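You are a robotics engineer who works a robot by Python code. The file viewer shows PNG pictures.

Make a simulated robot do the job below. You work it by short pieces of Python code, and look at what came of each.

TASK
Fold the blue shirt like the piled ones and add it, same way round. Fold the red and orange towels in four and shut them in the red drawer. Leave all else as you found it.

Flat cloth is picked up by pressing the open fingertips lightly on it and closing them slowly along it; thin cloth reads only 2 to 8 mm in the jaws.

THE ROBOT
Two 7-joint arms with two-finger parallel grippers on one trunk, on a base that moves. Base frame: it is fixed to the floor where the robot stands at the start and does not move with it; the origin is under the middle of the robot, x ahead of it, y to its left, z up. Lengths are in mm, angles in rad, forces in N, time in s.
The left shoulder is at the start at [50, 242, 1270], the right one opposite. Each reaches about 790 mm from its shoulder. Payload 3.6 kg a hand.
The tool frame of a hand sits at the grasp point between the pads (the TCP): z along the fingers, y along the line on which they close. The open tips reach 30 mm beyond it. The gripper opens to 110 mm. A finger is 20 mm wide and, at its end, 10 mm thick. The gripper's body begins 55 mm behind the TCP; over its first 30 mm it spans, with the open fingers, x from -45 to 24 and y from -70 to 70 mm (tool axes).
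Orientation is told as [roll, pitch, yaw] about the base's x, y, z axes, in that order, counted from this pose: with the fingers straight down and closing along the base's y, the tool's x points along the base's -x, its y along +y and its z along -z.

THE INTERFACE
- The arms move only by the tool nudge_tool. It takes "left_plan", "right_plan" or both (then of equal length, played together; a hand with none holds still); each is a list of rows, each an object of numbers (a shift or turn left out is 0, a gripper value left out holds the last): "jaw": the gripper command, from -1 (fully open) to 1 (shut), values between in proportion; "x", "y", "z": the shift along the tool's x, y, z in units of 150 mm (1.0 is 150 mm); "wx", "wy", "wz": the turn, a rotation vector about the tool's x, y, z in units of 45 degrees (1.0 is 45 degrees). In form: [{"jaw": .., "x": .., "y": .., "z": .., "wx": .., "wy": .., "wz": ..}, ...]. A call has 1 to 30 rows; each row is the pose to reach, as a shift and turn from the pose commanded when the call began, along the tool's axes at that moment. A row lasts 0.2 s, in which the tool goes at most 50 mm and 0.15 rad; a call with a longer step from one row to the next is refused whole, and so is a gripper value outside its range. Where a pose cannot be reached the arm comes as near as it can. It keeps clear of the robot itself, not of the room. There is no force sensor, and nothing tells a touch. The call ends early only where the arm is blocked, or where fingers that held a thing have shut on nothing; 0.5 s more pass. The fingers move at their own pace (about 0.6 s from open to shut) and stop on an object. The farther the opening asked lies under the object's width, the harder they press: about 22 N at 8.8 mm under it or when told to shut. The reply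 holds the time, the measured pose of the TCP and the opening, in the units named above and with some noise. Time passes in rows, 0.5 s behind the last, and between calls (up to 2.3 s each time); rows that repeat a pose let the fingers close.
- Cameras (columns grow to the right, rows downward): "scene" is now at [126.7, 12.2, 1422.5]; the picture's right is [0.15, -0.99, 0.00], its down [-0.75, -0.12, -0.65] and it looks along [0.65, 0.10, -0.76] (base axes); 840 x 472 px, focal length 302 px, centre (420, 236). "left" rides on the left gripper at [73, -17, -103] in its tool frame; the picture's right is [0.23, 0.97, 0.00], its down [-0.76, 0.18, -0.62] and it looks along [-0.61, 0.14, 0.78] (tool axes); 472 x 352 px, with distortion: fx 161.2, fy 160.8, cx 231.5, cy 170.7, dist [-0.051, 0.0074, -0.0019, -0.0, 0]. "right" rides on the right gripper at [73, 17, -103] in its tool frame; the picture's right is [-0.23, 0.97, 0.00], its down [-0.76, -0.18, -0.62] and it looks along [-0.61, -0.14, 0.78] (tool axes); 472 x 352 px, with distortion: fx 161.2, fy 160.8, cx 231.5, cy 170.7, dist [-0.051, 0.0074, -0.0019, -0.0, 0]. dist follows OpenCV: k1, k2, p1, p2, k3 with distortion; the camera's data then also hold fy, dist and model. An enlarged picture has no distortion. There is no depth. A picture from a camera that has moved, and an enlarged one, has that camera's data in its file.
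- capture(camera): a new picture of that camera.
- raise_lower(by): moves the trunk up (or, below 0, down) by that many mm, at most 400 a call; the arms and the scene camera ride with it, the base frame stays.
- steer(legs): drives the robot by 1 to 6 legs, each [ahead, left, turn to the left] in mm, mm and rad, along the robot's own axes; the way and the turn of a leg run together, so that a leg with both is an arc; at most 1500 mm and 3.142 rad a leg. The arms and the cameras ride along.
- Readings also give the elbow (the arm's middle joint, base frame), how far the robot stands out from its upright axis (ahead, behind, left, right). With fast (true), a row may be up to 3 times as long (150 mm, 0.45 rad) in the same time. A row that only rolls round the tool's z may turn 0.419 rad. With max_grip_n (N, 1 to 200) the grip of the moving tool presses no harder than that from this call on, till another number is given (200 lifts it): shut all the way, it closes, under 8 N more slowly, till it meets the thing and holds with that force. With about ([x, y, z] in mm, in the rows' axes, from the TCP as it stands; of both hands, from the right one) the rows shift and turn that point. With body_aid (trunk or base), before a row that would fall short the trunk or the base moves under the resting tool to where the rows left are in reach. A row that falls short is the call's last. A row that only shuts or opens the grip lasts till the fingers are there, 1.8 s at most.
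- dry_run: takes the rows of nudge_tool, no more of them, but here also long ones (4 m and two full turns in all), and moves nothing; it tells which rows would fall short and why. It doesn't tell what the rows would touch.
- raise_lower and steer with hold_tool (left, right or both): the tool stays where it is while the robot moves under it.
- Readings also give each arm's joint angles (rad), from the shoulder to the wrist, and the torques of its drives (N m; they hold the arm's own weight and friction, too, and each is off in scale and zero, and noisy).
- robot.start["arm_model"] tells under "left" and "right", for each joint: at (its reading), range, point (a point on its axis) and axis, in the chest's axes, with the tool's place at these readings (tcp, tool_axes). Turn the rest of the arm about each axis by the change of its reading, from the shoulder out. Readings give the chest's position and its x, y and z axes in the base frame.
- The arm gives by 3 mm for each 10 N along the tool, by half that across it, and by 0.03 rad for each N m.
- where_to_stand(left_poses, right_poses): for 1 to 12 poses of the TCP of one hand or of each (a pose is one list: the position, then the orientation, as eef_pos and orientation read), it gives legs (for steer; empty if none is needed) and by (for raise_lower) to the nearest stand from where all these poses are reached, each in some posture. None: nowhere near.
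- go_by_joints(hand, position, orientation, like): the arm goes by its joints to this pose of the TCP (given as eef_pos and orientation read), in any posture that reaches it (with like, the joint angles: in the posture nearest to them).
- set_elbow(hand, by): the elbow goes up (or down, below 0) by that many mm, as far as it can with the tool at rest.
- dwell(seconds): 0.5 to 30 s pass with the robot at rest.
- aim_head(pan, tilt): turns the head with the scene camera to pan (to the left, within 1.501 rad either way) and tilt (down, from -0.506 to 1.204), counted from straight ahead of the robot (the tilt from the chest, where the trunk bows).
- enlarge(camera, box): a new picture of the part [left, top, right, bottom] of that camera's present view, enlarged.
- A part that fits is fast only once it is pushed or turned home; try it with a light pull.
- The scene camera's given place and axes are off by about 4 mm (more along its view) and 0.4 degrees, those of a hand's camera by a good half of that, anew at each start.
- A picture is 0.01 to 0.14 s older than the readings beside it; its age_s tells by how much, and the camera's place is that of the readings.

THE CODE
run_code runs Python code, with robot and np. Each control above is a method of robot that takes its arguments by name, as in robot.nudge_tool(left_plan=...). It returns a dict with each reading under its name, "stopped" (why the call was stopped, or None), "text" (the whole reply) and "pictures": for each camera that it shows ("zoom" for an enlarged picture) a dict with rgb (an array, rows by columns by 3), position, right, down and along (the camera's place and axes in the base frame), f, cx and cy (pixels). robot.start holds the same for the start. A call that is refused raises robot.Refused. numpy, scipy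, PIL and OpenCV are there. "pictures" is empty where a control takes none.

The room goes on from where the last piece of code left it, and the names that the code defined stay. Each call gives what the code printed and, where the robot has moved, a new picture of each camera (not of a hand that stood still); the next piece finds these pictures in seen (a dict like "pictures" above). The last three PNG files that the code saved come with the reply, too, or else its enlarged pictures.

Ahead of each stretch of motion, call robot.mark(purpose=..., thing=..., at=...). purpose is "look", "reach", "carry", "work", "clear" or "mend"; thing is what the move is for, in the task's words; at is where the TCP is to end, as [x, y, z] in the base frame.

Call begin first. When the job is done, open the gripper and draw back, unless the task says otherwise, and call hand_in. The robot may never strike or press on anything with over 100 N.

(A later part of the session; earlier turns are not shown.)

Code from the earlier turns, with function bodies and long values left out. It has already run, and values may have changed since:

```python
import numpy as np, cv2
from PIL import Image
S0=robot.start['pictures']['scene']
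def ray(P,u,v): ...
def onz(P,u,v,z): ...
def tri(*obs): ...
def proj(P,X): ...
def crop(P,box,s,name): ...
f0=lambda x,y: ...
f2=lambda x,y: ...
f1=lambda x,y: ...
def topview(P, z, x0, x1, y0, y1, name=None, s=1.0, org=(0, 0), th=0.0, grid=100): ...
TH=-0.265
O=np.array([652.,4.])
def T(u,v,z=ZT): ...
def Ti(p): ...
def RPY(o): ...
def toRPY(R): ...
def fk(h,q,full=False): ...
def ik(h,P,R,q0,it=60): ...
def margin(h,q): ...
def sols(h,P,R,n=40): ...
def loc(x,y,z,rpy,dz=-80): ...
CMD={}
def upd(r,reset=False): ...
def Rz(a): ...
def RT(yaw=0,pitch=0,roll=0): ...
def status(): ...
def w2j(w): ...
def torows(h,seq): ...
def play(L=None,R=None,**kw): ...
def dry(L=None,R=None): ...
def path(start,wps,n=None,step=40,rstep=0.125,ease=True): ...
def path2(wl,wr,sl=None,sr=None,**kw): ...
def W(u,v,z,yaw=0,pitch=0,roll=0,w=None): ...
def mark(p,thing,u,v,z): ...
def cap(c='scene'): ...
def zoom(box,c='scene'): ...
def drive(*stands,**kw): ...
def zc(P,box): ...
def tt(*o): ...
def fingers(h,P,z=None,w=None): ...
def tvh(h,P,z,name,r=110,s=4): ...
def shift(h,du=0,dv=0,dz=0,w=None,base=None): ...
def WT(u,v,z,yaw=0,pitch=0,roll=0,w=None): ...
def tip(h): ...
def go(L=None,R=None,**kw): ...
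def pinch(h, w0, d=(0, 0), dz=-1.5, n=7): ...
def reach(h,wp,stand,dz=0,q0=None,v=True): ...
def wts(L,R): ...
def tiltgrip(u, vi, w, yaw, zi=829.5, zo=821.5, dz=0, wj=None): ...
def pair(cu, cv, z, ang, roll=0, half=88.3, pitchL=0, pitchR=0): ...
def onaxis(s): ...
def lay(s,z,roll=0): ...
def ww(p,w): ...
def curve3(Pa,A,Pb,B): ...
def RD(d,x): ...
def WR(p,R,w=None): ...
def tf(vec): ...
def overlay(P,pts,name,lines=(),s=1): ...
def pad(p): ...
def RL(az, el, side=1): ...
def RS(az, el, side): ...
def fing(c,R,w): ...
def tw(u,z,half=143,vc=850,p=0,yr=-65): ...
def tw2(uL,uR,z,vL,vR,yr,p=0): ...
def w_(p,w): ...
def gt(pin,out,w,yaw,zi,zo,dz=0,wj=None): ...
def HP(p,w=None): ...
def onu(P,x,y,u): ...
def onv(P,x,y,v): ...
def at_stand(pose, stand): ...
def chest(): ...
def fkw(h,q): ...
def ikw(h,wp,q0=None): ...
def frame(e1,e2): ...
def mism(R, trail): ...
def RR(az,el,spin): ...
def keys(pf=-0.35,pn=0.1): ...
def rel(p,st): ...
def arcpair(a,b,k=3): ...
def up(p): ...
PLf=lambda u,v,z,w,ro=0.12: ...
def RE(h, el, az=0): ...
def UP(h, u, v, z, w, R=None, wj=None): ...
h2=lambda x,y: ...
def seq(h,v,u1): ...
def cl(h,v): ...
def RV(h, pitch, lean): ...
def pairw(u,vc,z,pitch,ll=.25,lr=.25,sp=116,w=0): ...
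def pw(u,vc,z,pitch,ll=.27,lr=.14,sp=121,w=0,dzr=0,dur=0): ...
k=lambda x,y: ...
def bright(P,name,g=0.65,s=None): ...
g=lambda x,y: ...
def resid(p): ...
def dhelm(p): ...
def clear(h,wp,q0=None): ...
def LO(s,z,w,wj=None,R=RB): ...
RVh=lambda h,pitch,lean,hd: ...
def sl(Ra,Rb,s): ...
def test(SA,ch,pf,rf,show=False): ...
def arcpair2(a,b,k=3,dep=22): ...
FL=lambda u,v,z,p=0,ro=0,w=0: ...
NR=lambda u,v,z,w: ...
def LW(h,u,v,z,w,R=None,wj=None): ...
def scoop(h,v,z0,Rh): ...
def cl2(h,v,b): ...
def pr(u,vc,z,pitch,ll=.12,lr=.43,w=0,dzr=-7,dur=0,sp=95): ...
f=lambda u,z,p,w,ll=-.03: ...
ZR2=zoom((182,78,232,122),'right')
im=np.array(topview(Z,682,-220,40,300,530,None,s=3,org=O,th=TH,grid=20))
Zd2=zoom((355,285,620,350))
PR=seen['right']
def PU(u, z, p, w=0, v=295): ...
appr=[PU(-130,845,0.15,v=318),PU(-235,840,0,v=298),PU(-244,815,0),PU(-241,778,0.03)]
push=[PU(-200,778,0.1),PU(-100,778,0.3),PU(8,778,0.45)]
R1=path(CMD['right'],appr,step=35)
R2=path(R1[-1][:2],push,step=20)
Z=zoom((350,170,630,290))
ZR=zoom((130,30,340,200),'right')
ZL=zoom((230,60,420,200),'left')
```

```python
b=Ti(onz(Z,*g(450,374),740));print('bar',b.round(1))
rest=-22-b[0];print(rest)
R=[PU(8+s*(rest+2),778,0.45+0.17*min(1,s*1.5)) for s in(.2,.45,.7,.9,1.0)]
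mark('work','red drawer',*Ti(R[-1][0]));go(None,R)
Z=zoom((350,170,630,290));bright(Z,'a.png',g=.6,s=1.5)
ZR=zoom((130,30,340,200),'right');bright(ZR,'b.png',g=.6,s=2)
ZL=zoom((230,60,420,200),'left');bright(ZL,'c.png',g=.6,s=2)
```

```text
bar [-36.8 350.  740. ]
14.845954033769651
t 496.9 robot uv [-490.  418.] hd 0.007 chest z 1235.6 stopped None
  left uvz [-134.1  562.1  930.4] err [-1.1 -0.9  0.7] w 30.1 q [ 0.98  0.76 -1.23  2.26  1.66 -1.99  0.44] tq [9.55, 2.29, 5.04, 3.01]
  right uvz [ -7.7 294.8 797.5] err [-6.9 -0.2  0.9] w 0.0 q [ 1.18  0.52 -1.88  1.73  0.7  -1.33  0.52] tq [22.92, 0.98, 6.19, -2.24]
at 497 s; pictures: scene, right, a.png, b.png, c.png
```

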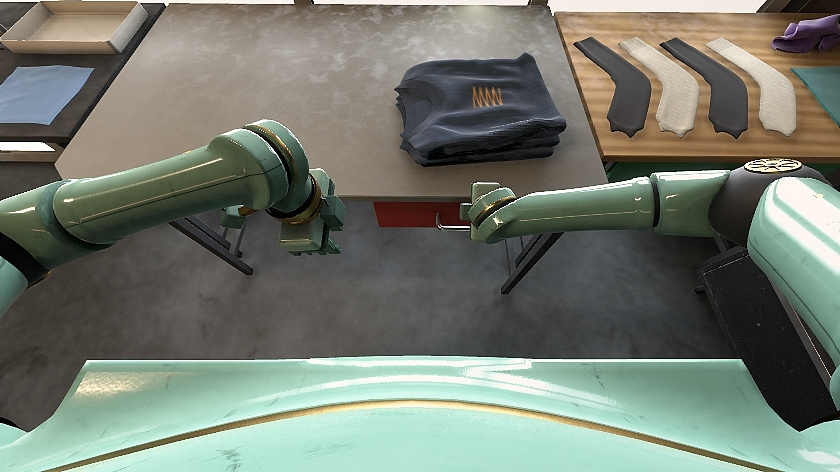

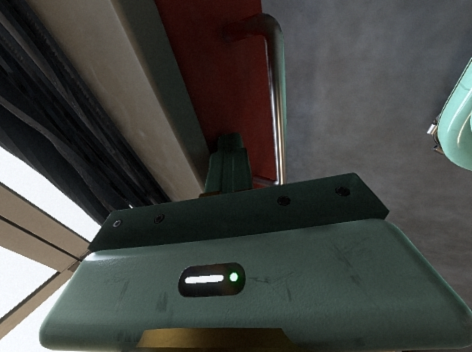

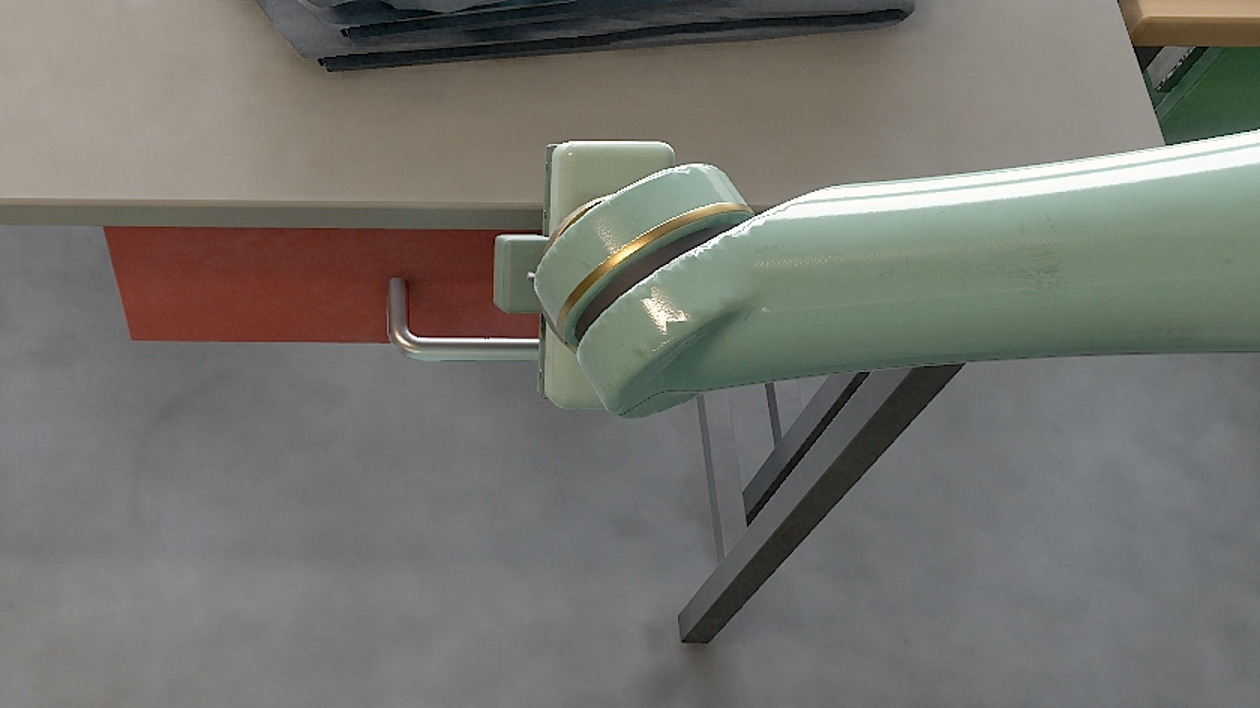

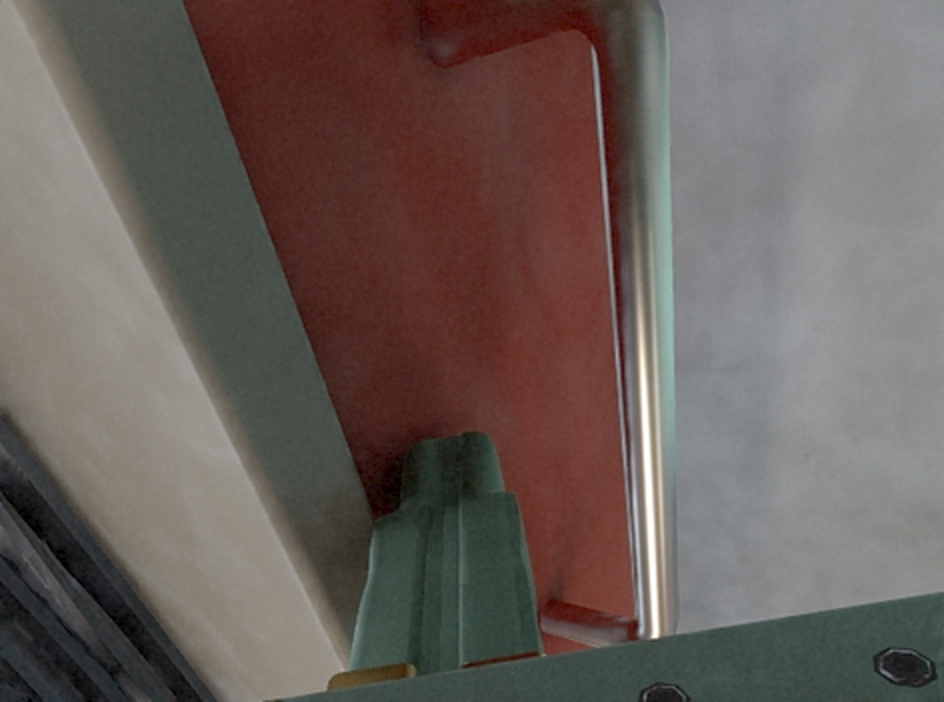

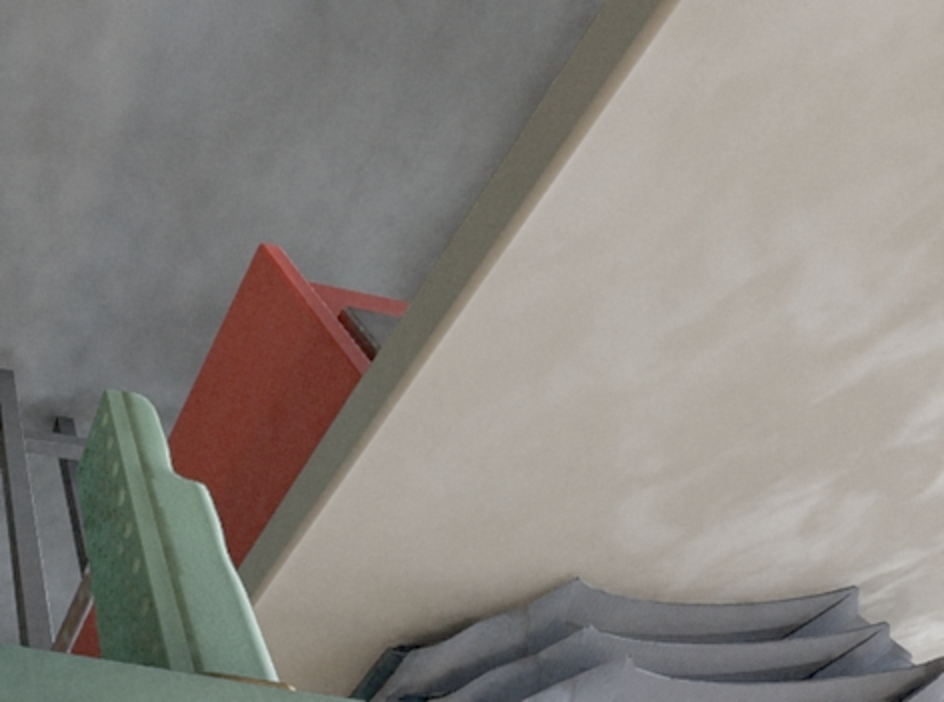

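```python
print('bar',Ti(onz(Z,*g(450,349),740)).round(1));Zb=Z
R=[PU(8+rest+2+d,778,0.62) for d in(1.5,3)]
go(None,R)
Z=zoom((350,170,630,290));bright(Z,'a.png',g=.6,s=1.5)
def edge(P):
    a=P['rgb'][215:240,110:230].astype(float);red=(a[...,0]-a[...,1]).mean(1);return 215+((red-red.min())/(red.max()-red.min())).sum()
print('panel lower edge row',edge(Zb),edge(Z))
ZL=zoom((270,95,340,150),'left');bright(ZL,'c.png',g=.6,s=2)
```

```text
bar [-22.1 349.4 740. ]
t 497.5 robot uv [-490.  417.] hd 0.007 chest z 1235.6 stopped None
  left uvz [-134.7  561.8  930.6] err [-1.8 -1.2  0.9] w 30.1 q [ 0.98  0.76 -1.23  2.26  1.66 -1.99  0.44] tq [9.73, 2.42, 5.29, 3.16]
  right uvz [ -7.5 294.8 797.6] err [-9.8 -0.2  1. ] w 0.0 q [ 1.18  0.52 -1.88  1.72  0.7  -1.33  0.51] tq [25.73, 1.0, 7.81, -3.65]
panel lower edge row 227.85367980467387 227.61104358395554
at 498 s; pictures: scene, a.png, c.png
```

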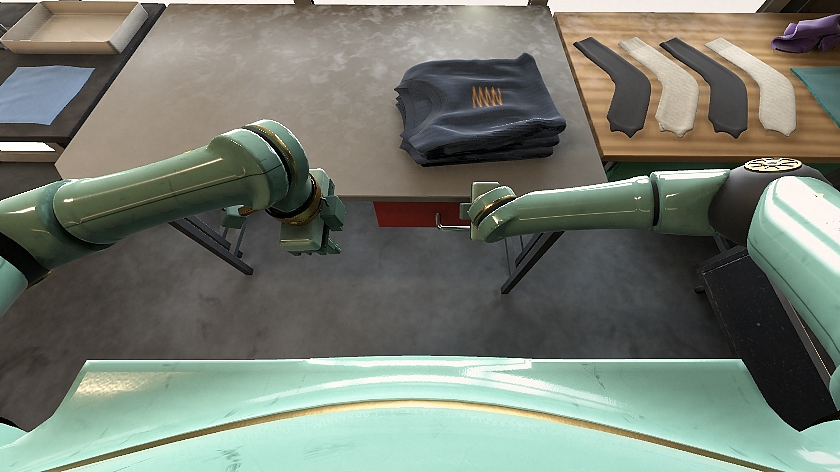

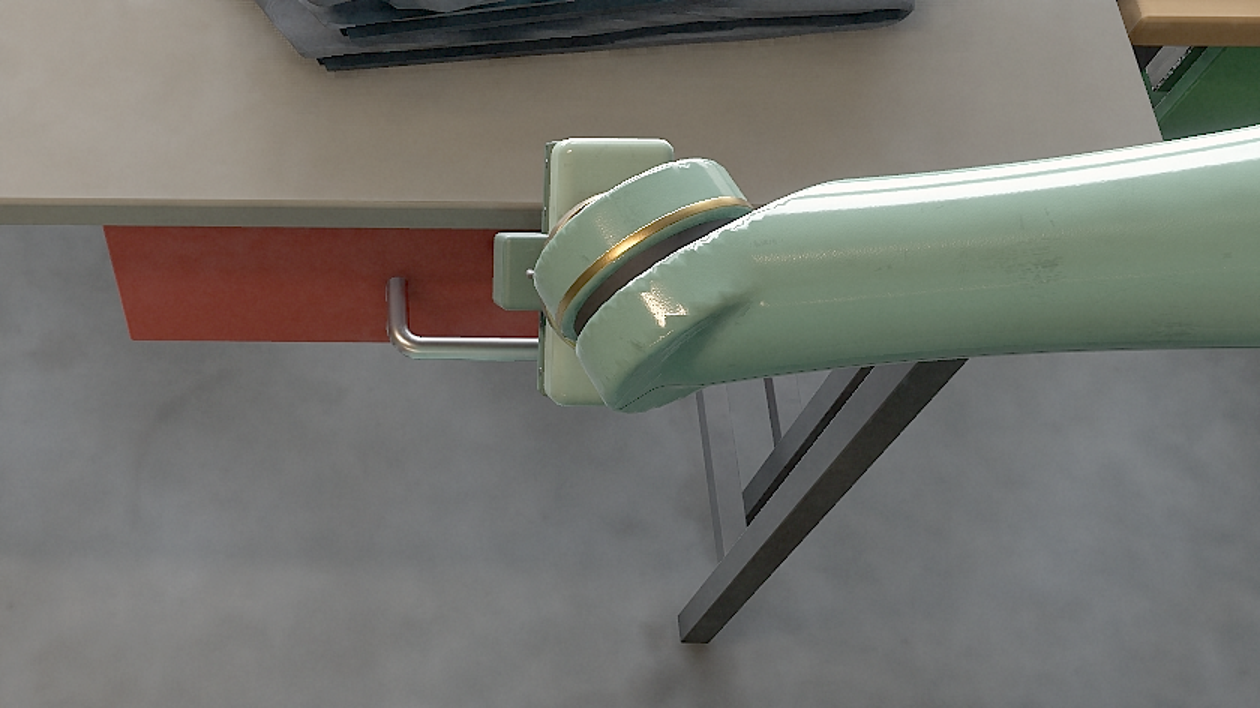

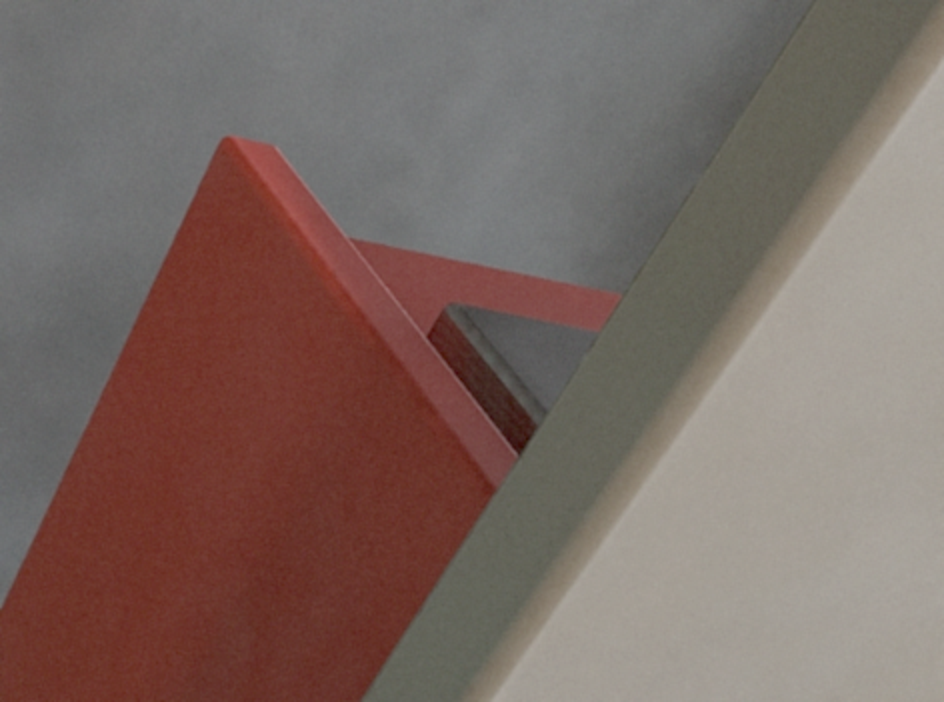

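```python
wr=[PU(-25,795,0.6),(lambda p:(p[0],p[1],90))(PU(-130,900,0.2,v=250))]
R=path(CMD['right'],wr,step=40)
L=[(CMD['left'][0],CMD['left'][1],30)]*2+[(CMD['left'][0],CMD['left'][1],90)]
mark('clear','red drawer',*Ti(R[-1][0]));go(L,R)
Z=zoom((350,170,630,290));bright(Z,'a.png',g=.6,s=1.5)
Zp9=zoom((375,35,590,185));bright(Zp9,'b.png',g=.6,s=1.5)
overlay(S0,{},'c.png',lines=[[(-22,218,740),(-22,372,740)],[(13,0,822),(13,600,822)]],s=2)
```

```text
t 499.5 robot uv [-490.  418.] hd 0.007 chest z 1235.4 stopped None
  left uvz [-132.5  562.5  930. ] err [ 0.5 -0.5  0.3] w 90.4 q [ 0.98  0.76 -1.23  2.26  1.66 -1.99  0.44] tq [9.87, 2.23, 5.28, 3.42]
  right uvz [-145.9  249.7  927.9] err [-0.1 -0.3  0.5] w 90.2 q [ 1.44  0.83 -1.81  2.38  1.47 -1.7   0.59] tq [13.11, 1.4, 3.65, 1.16]
at 499 s; pictures: scene, right, left, a.png, b.png, c.png
```

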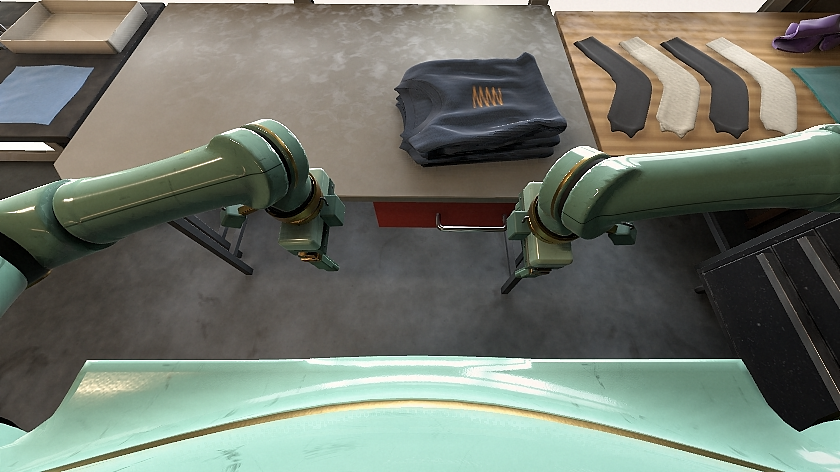

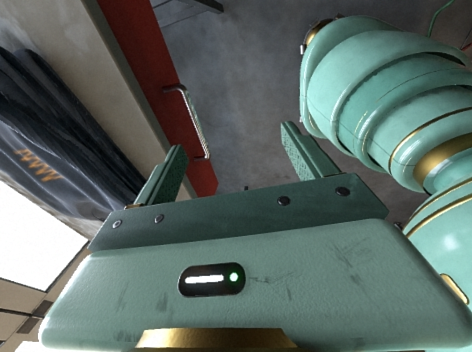

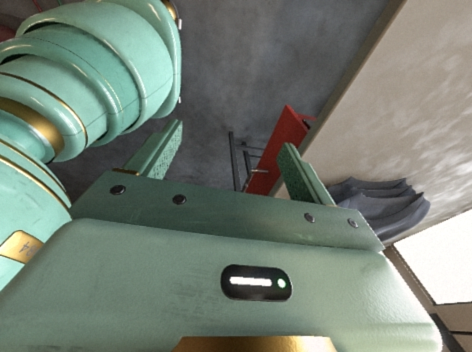

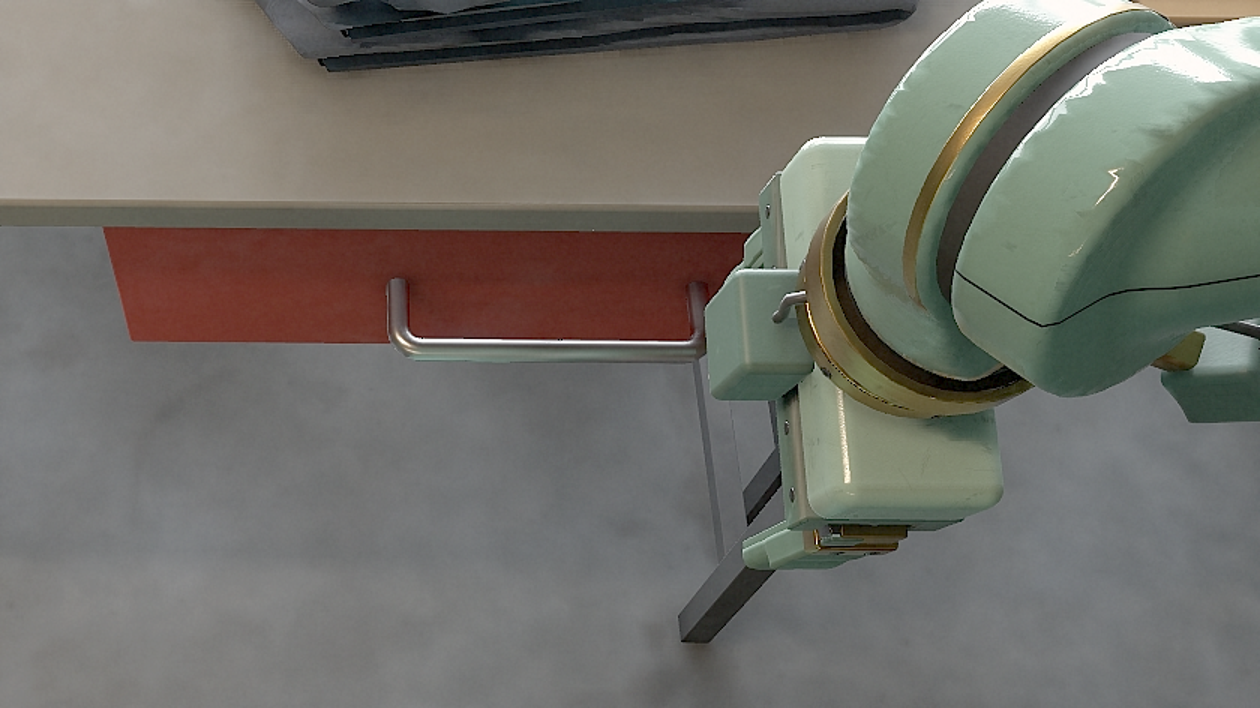

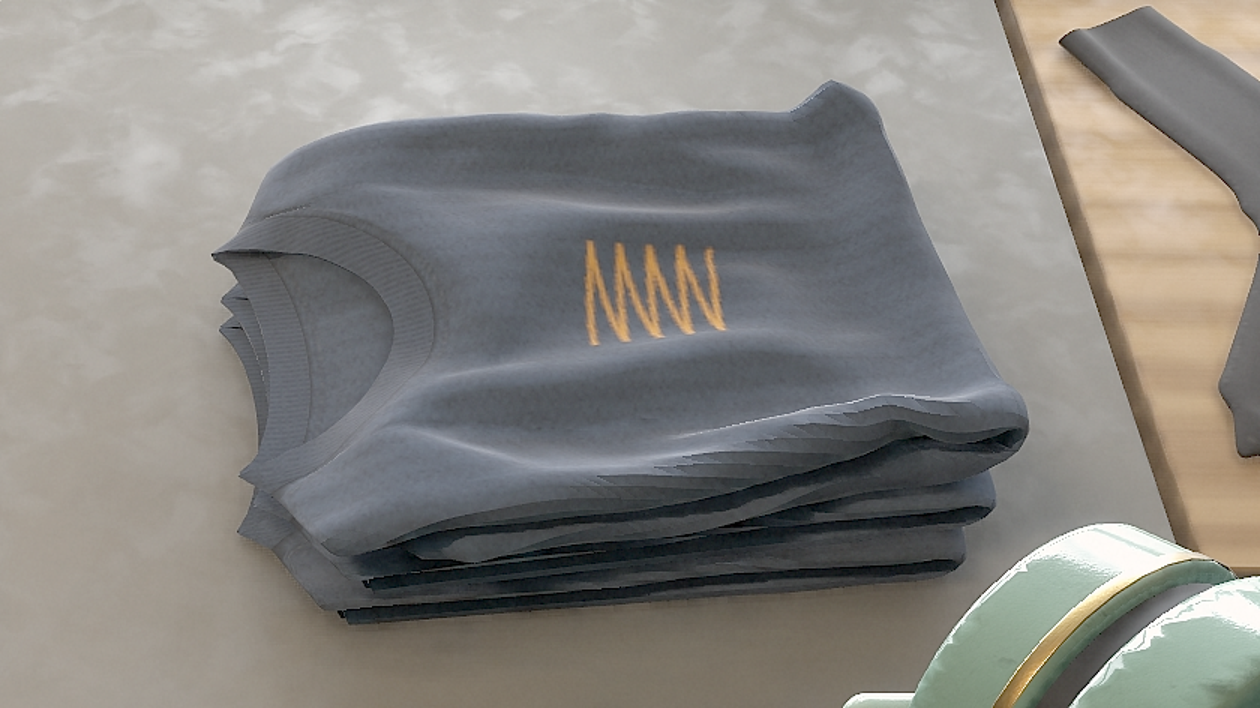

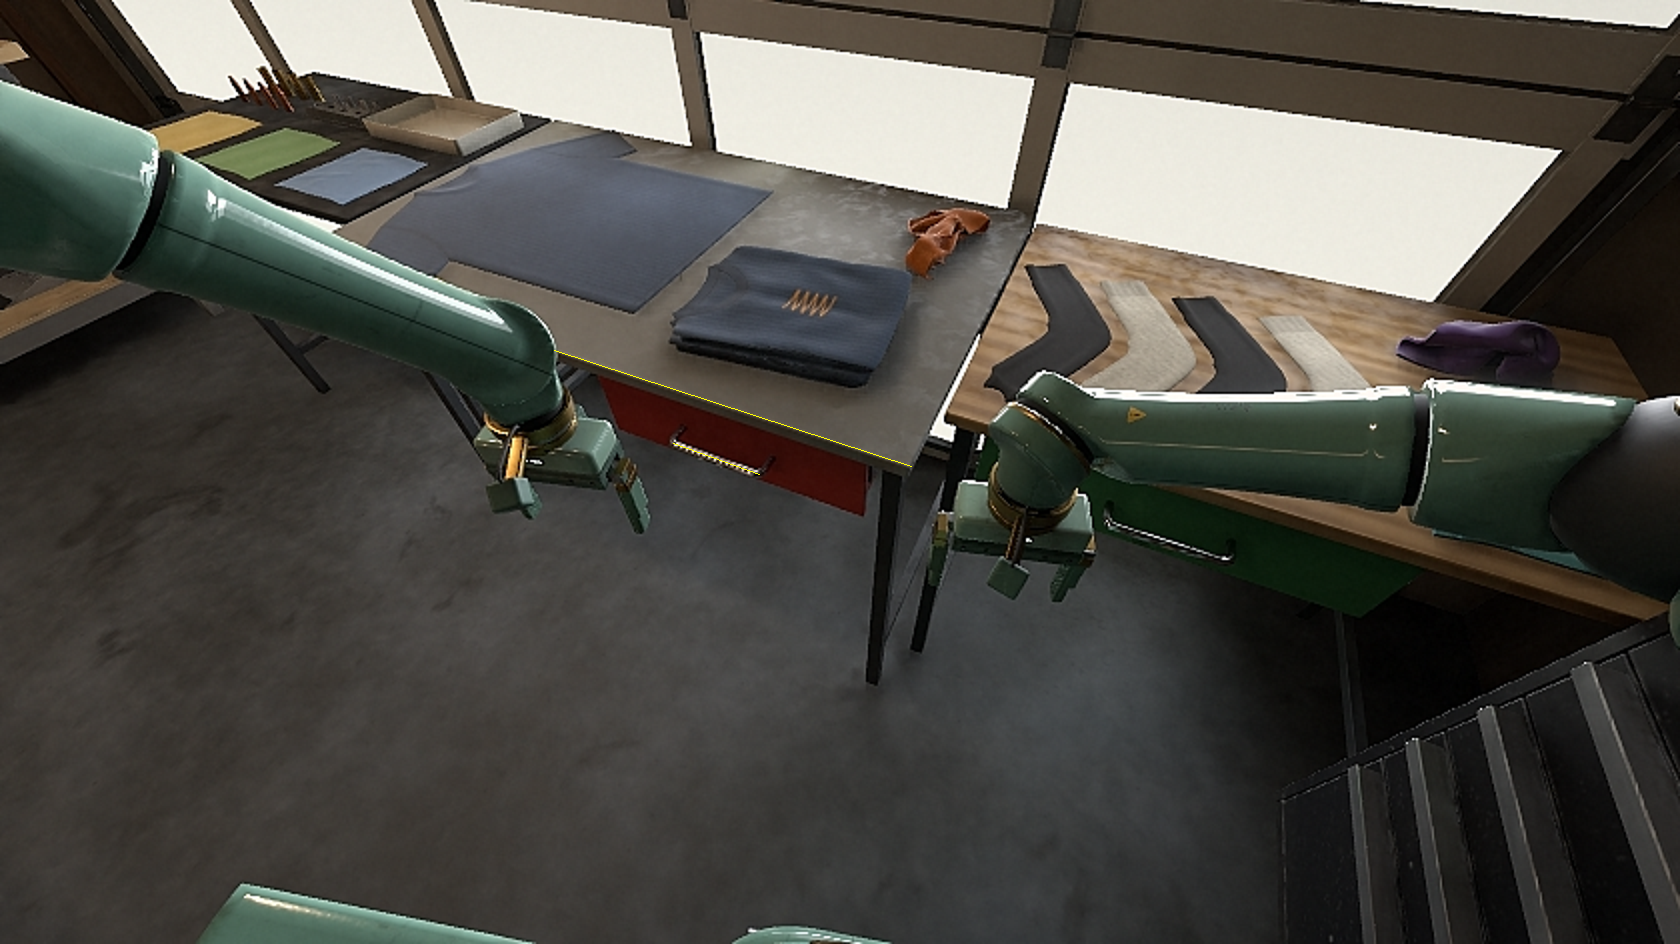

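Request:
hand_in()

```text
Handed in.
```

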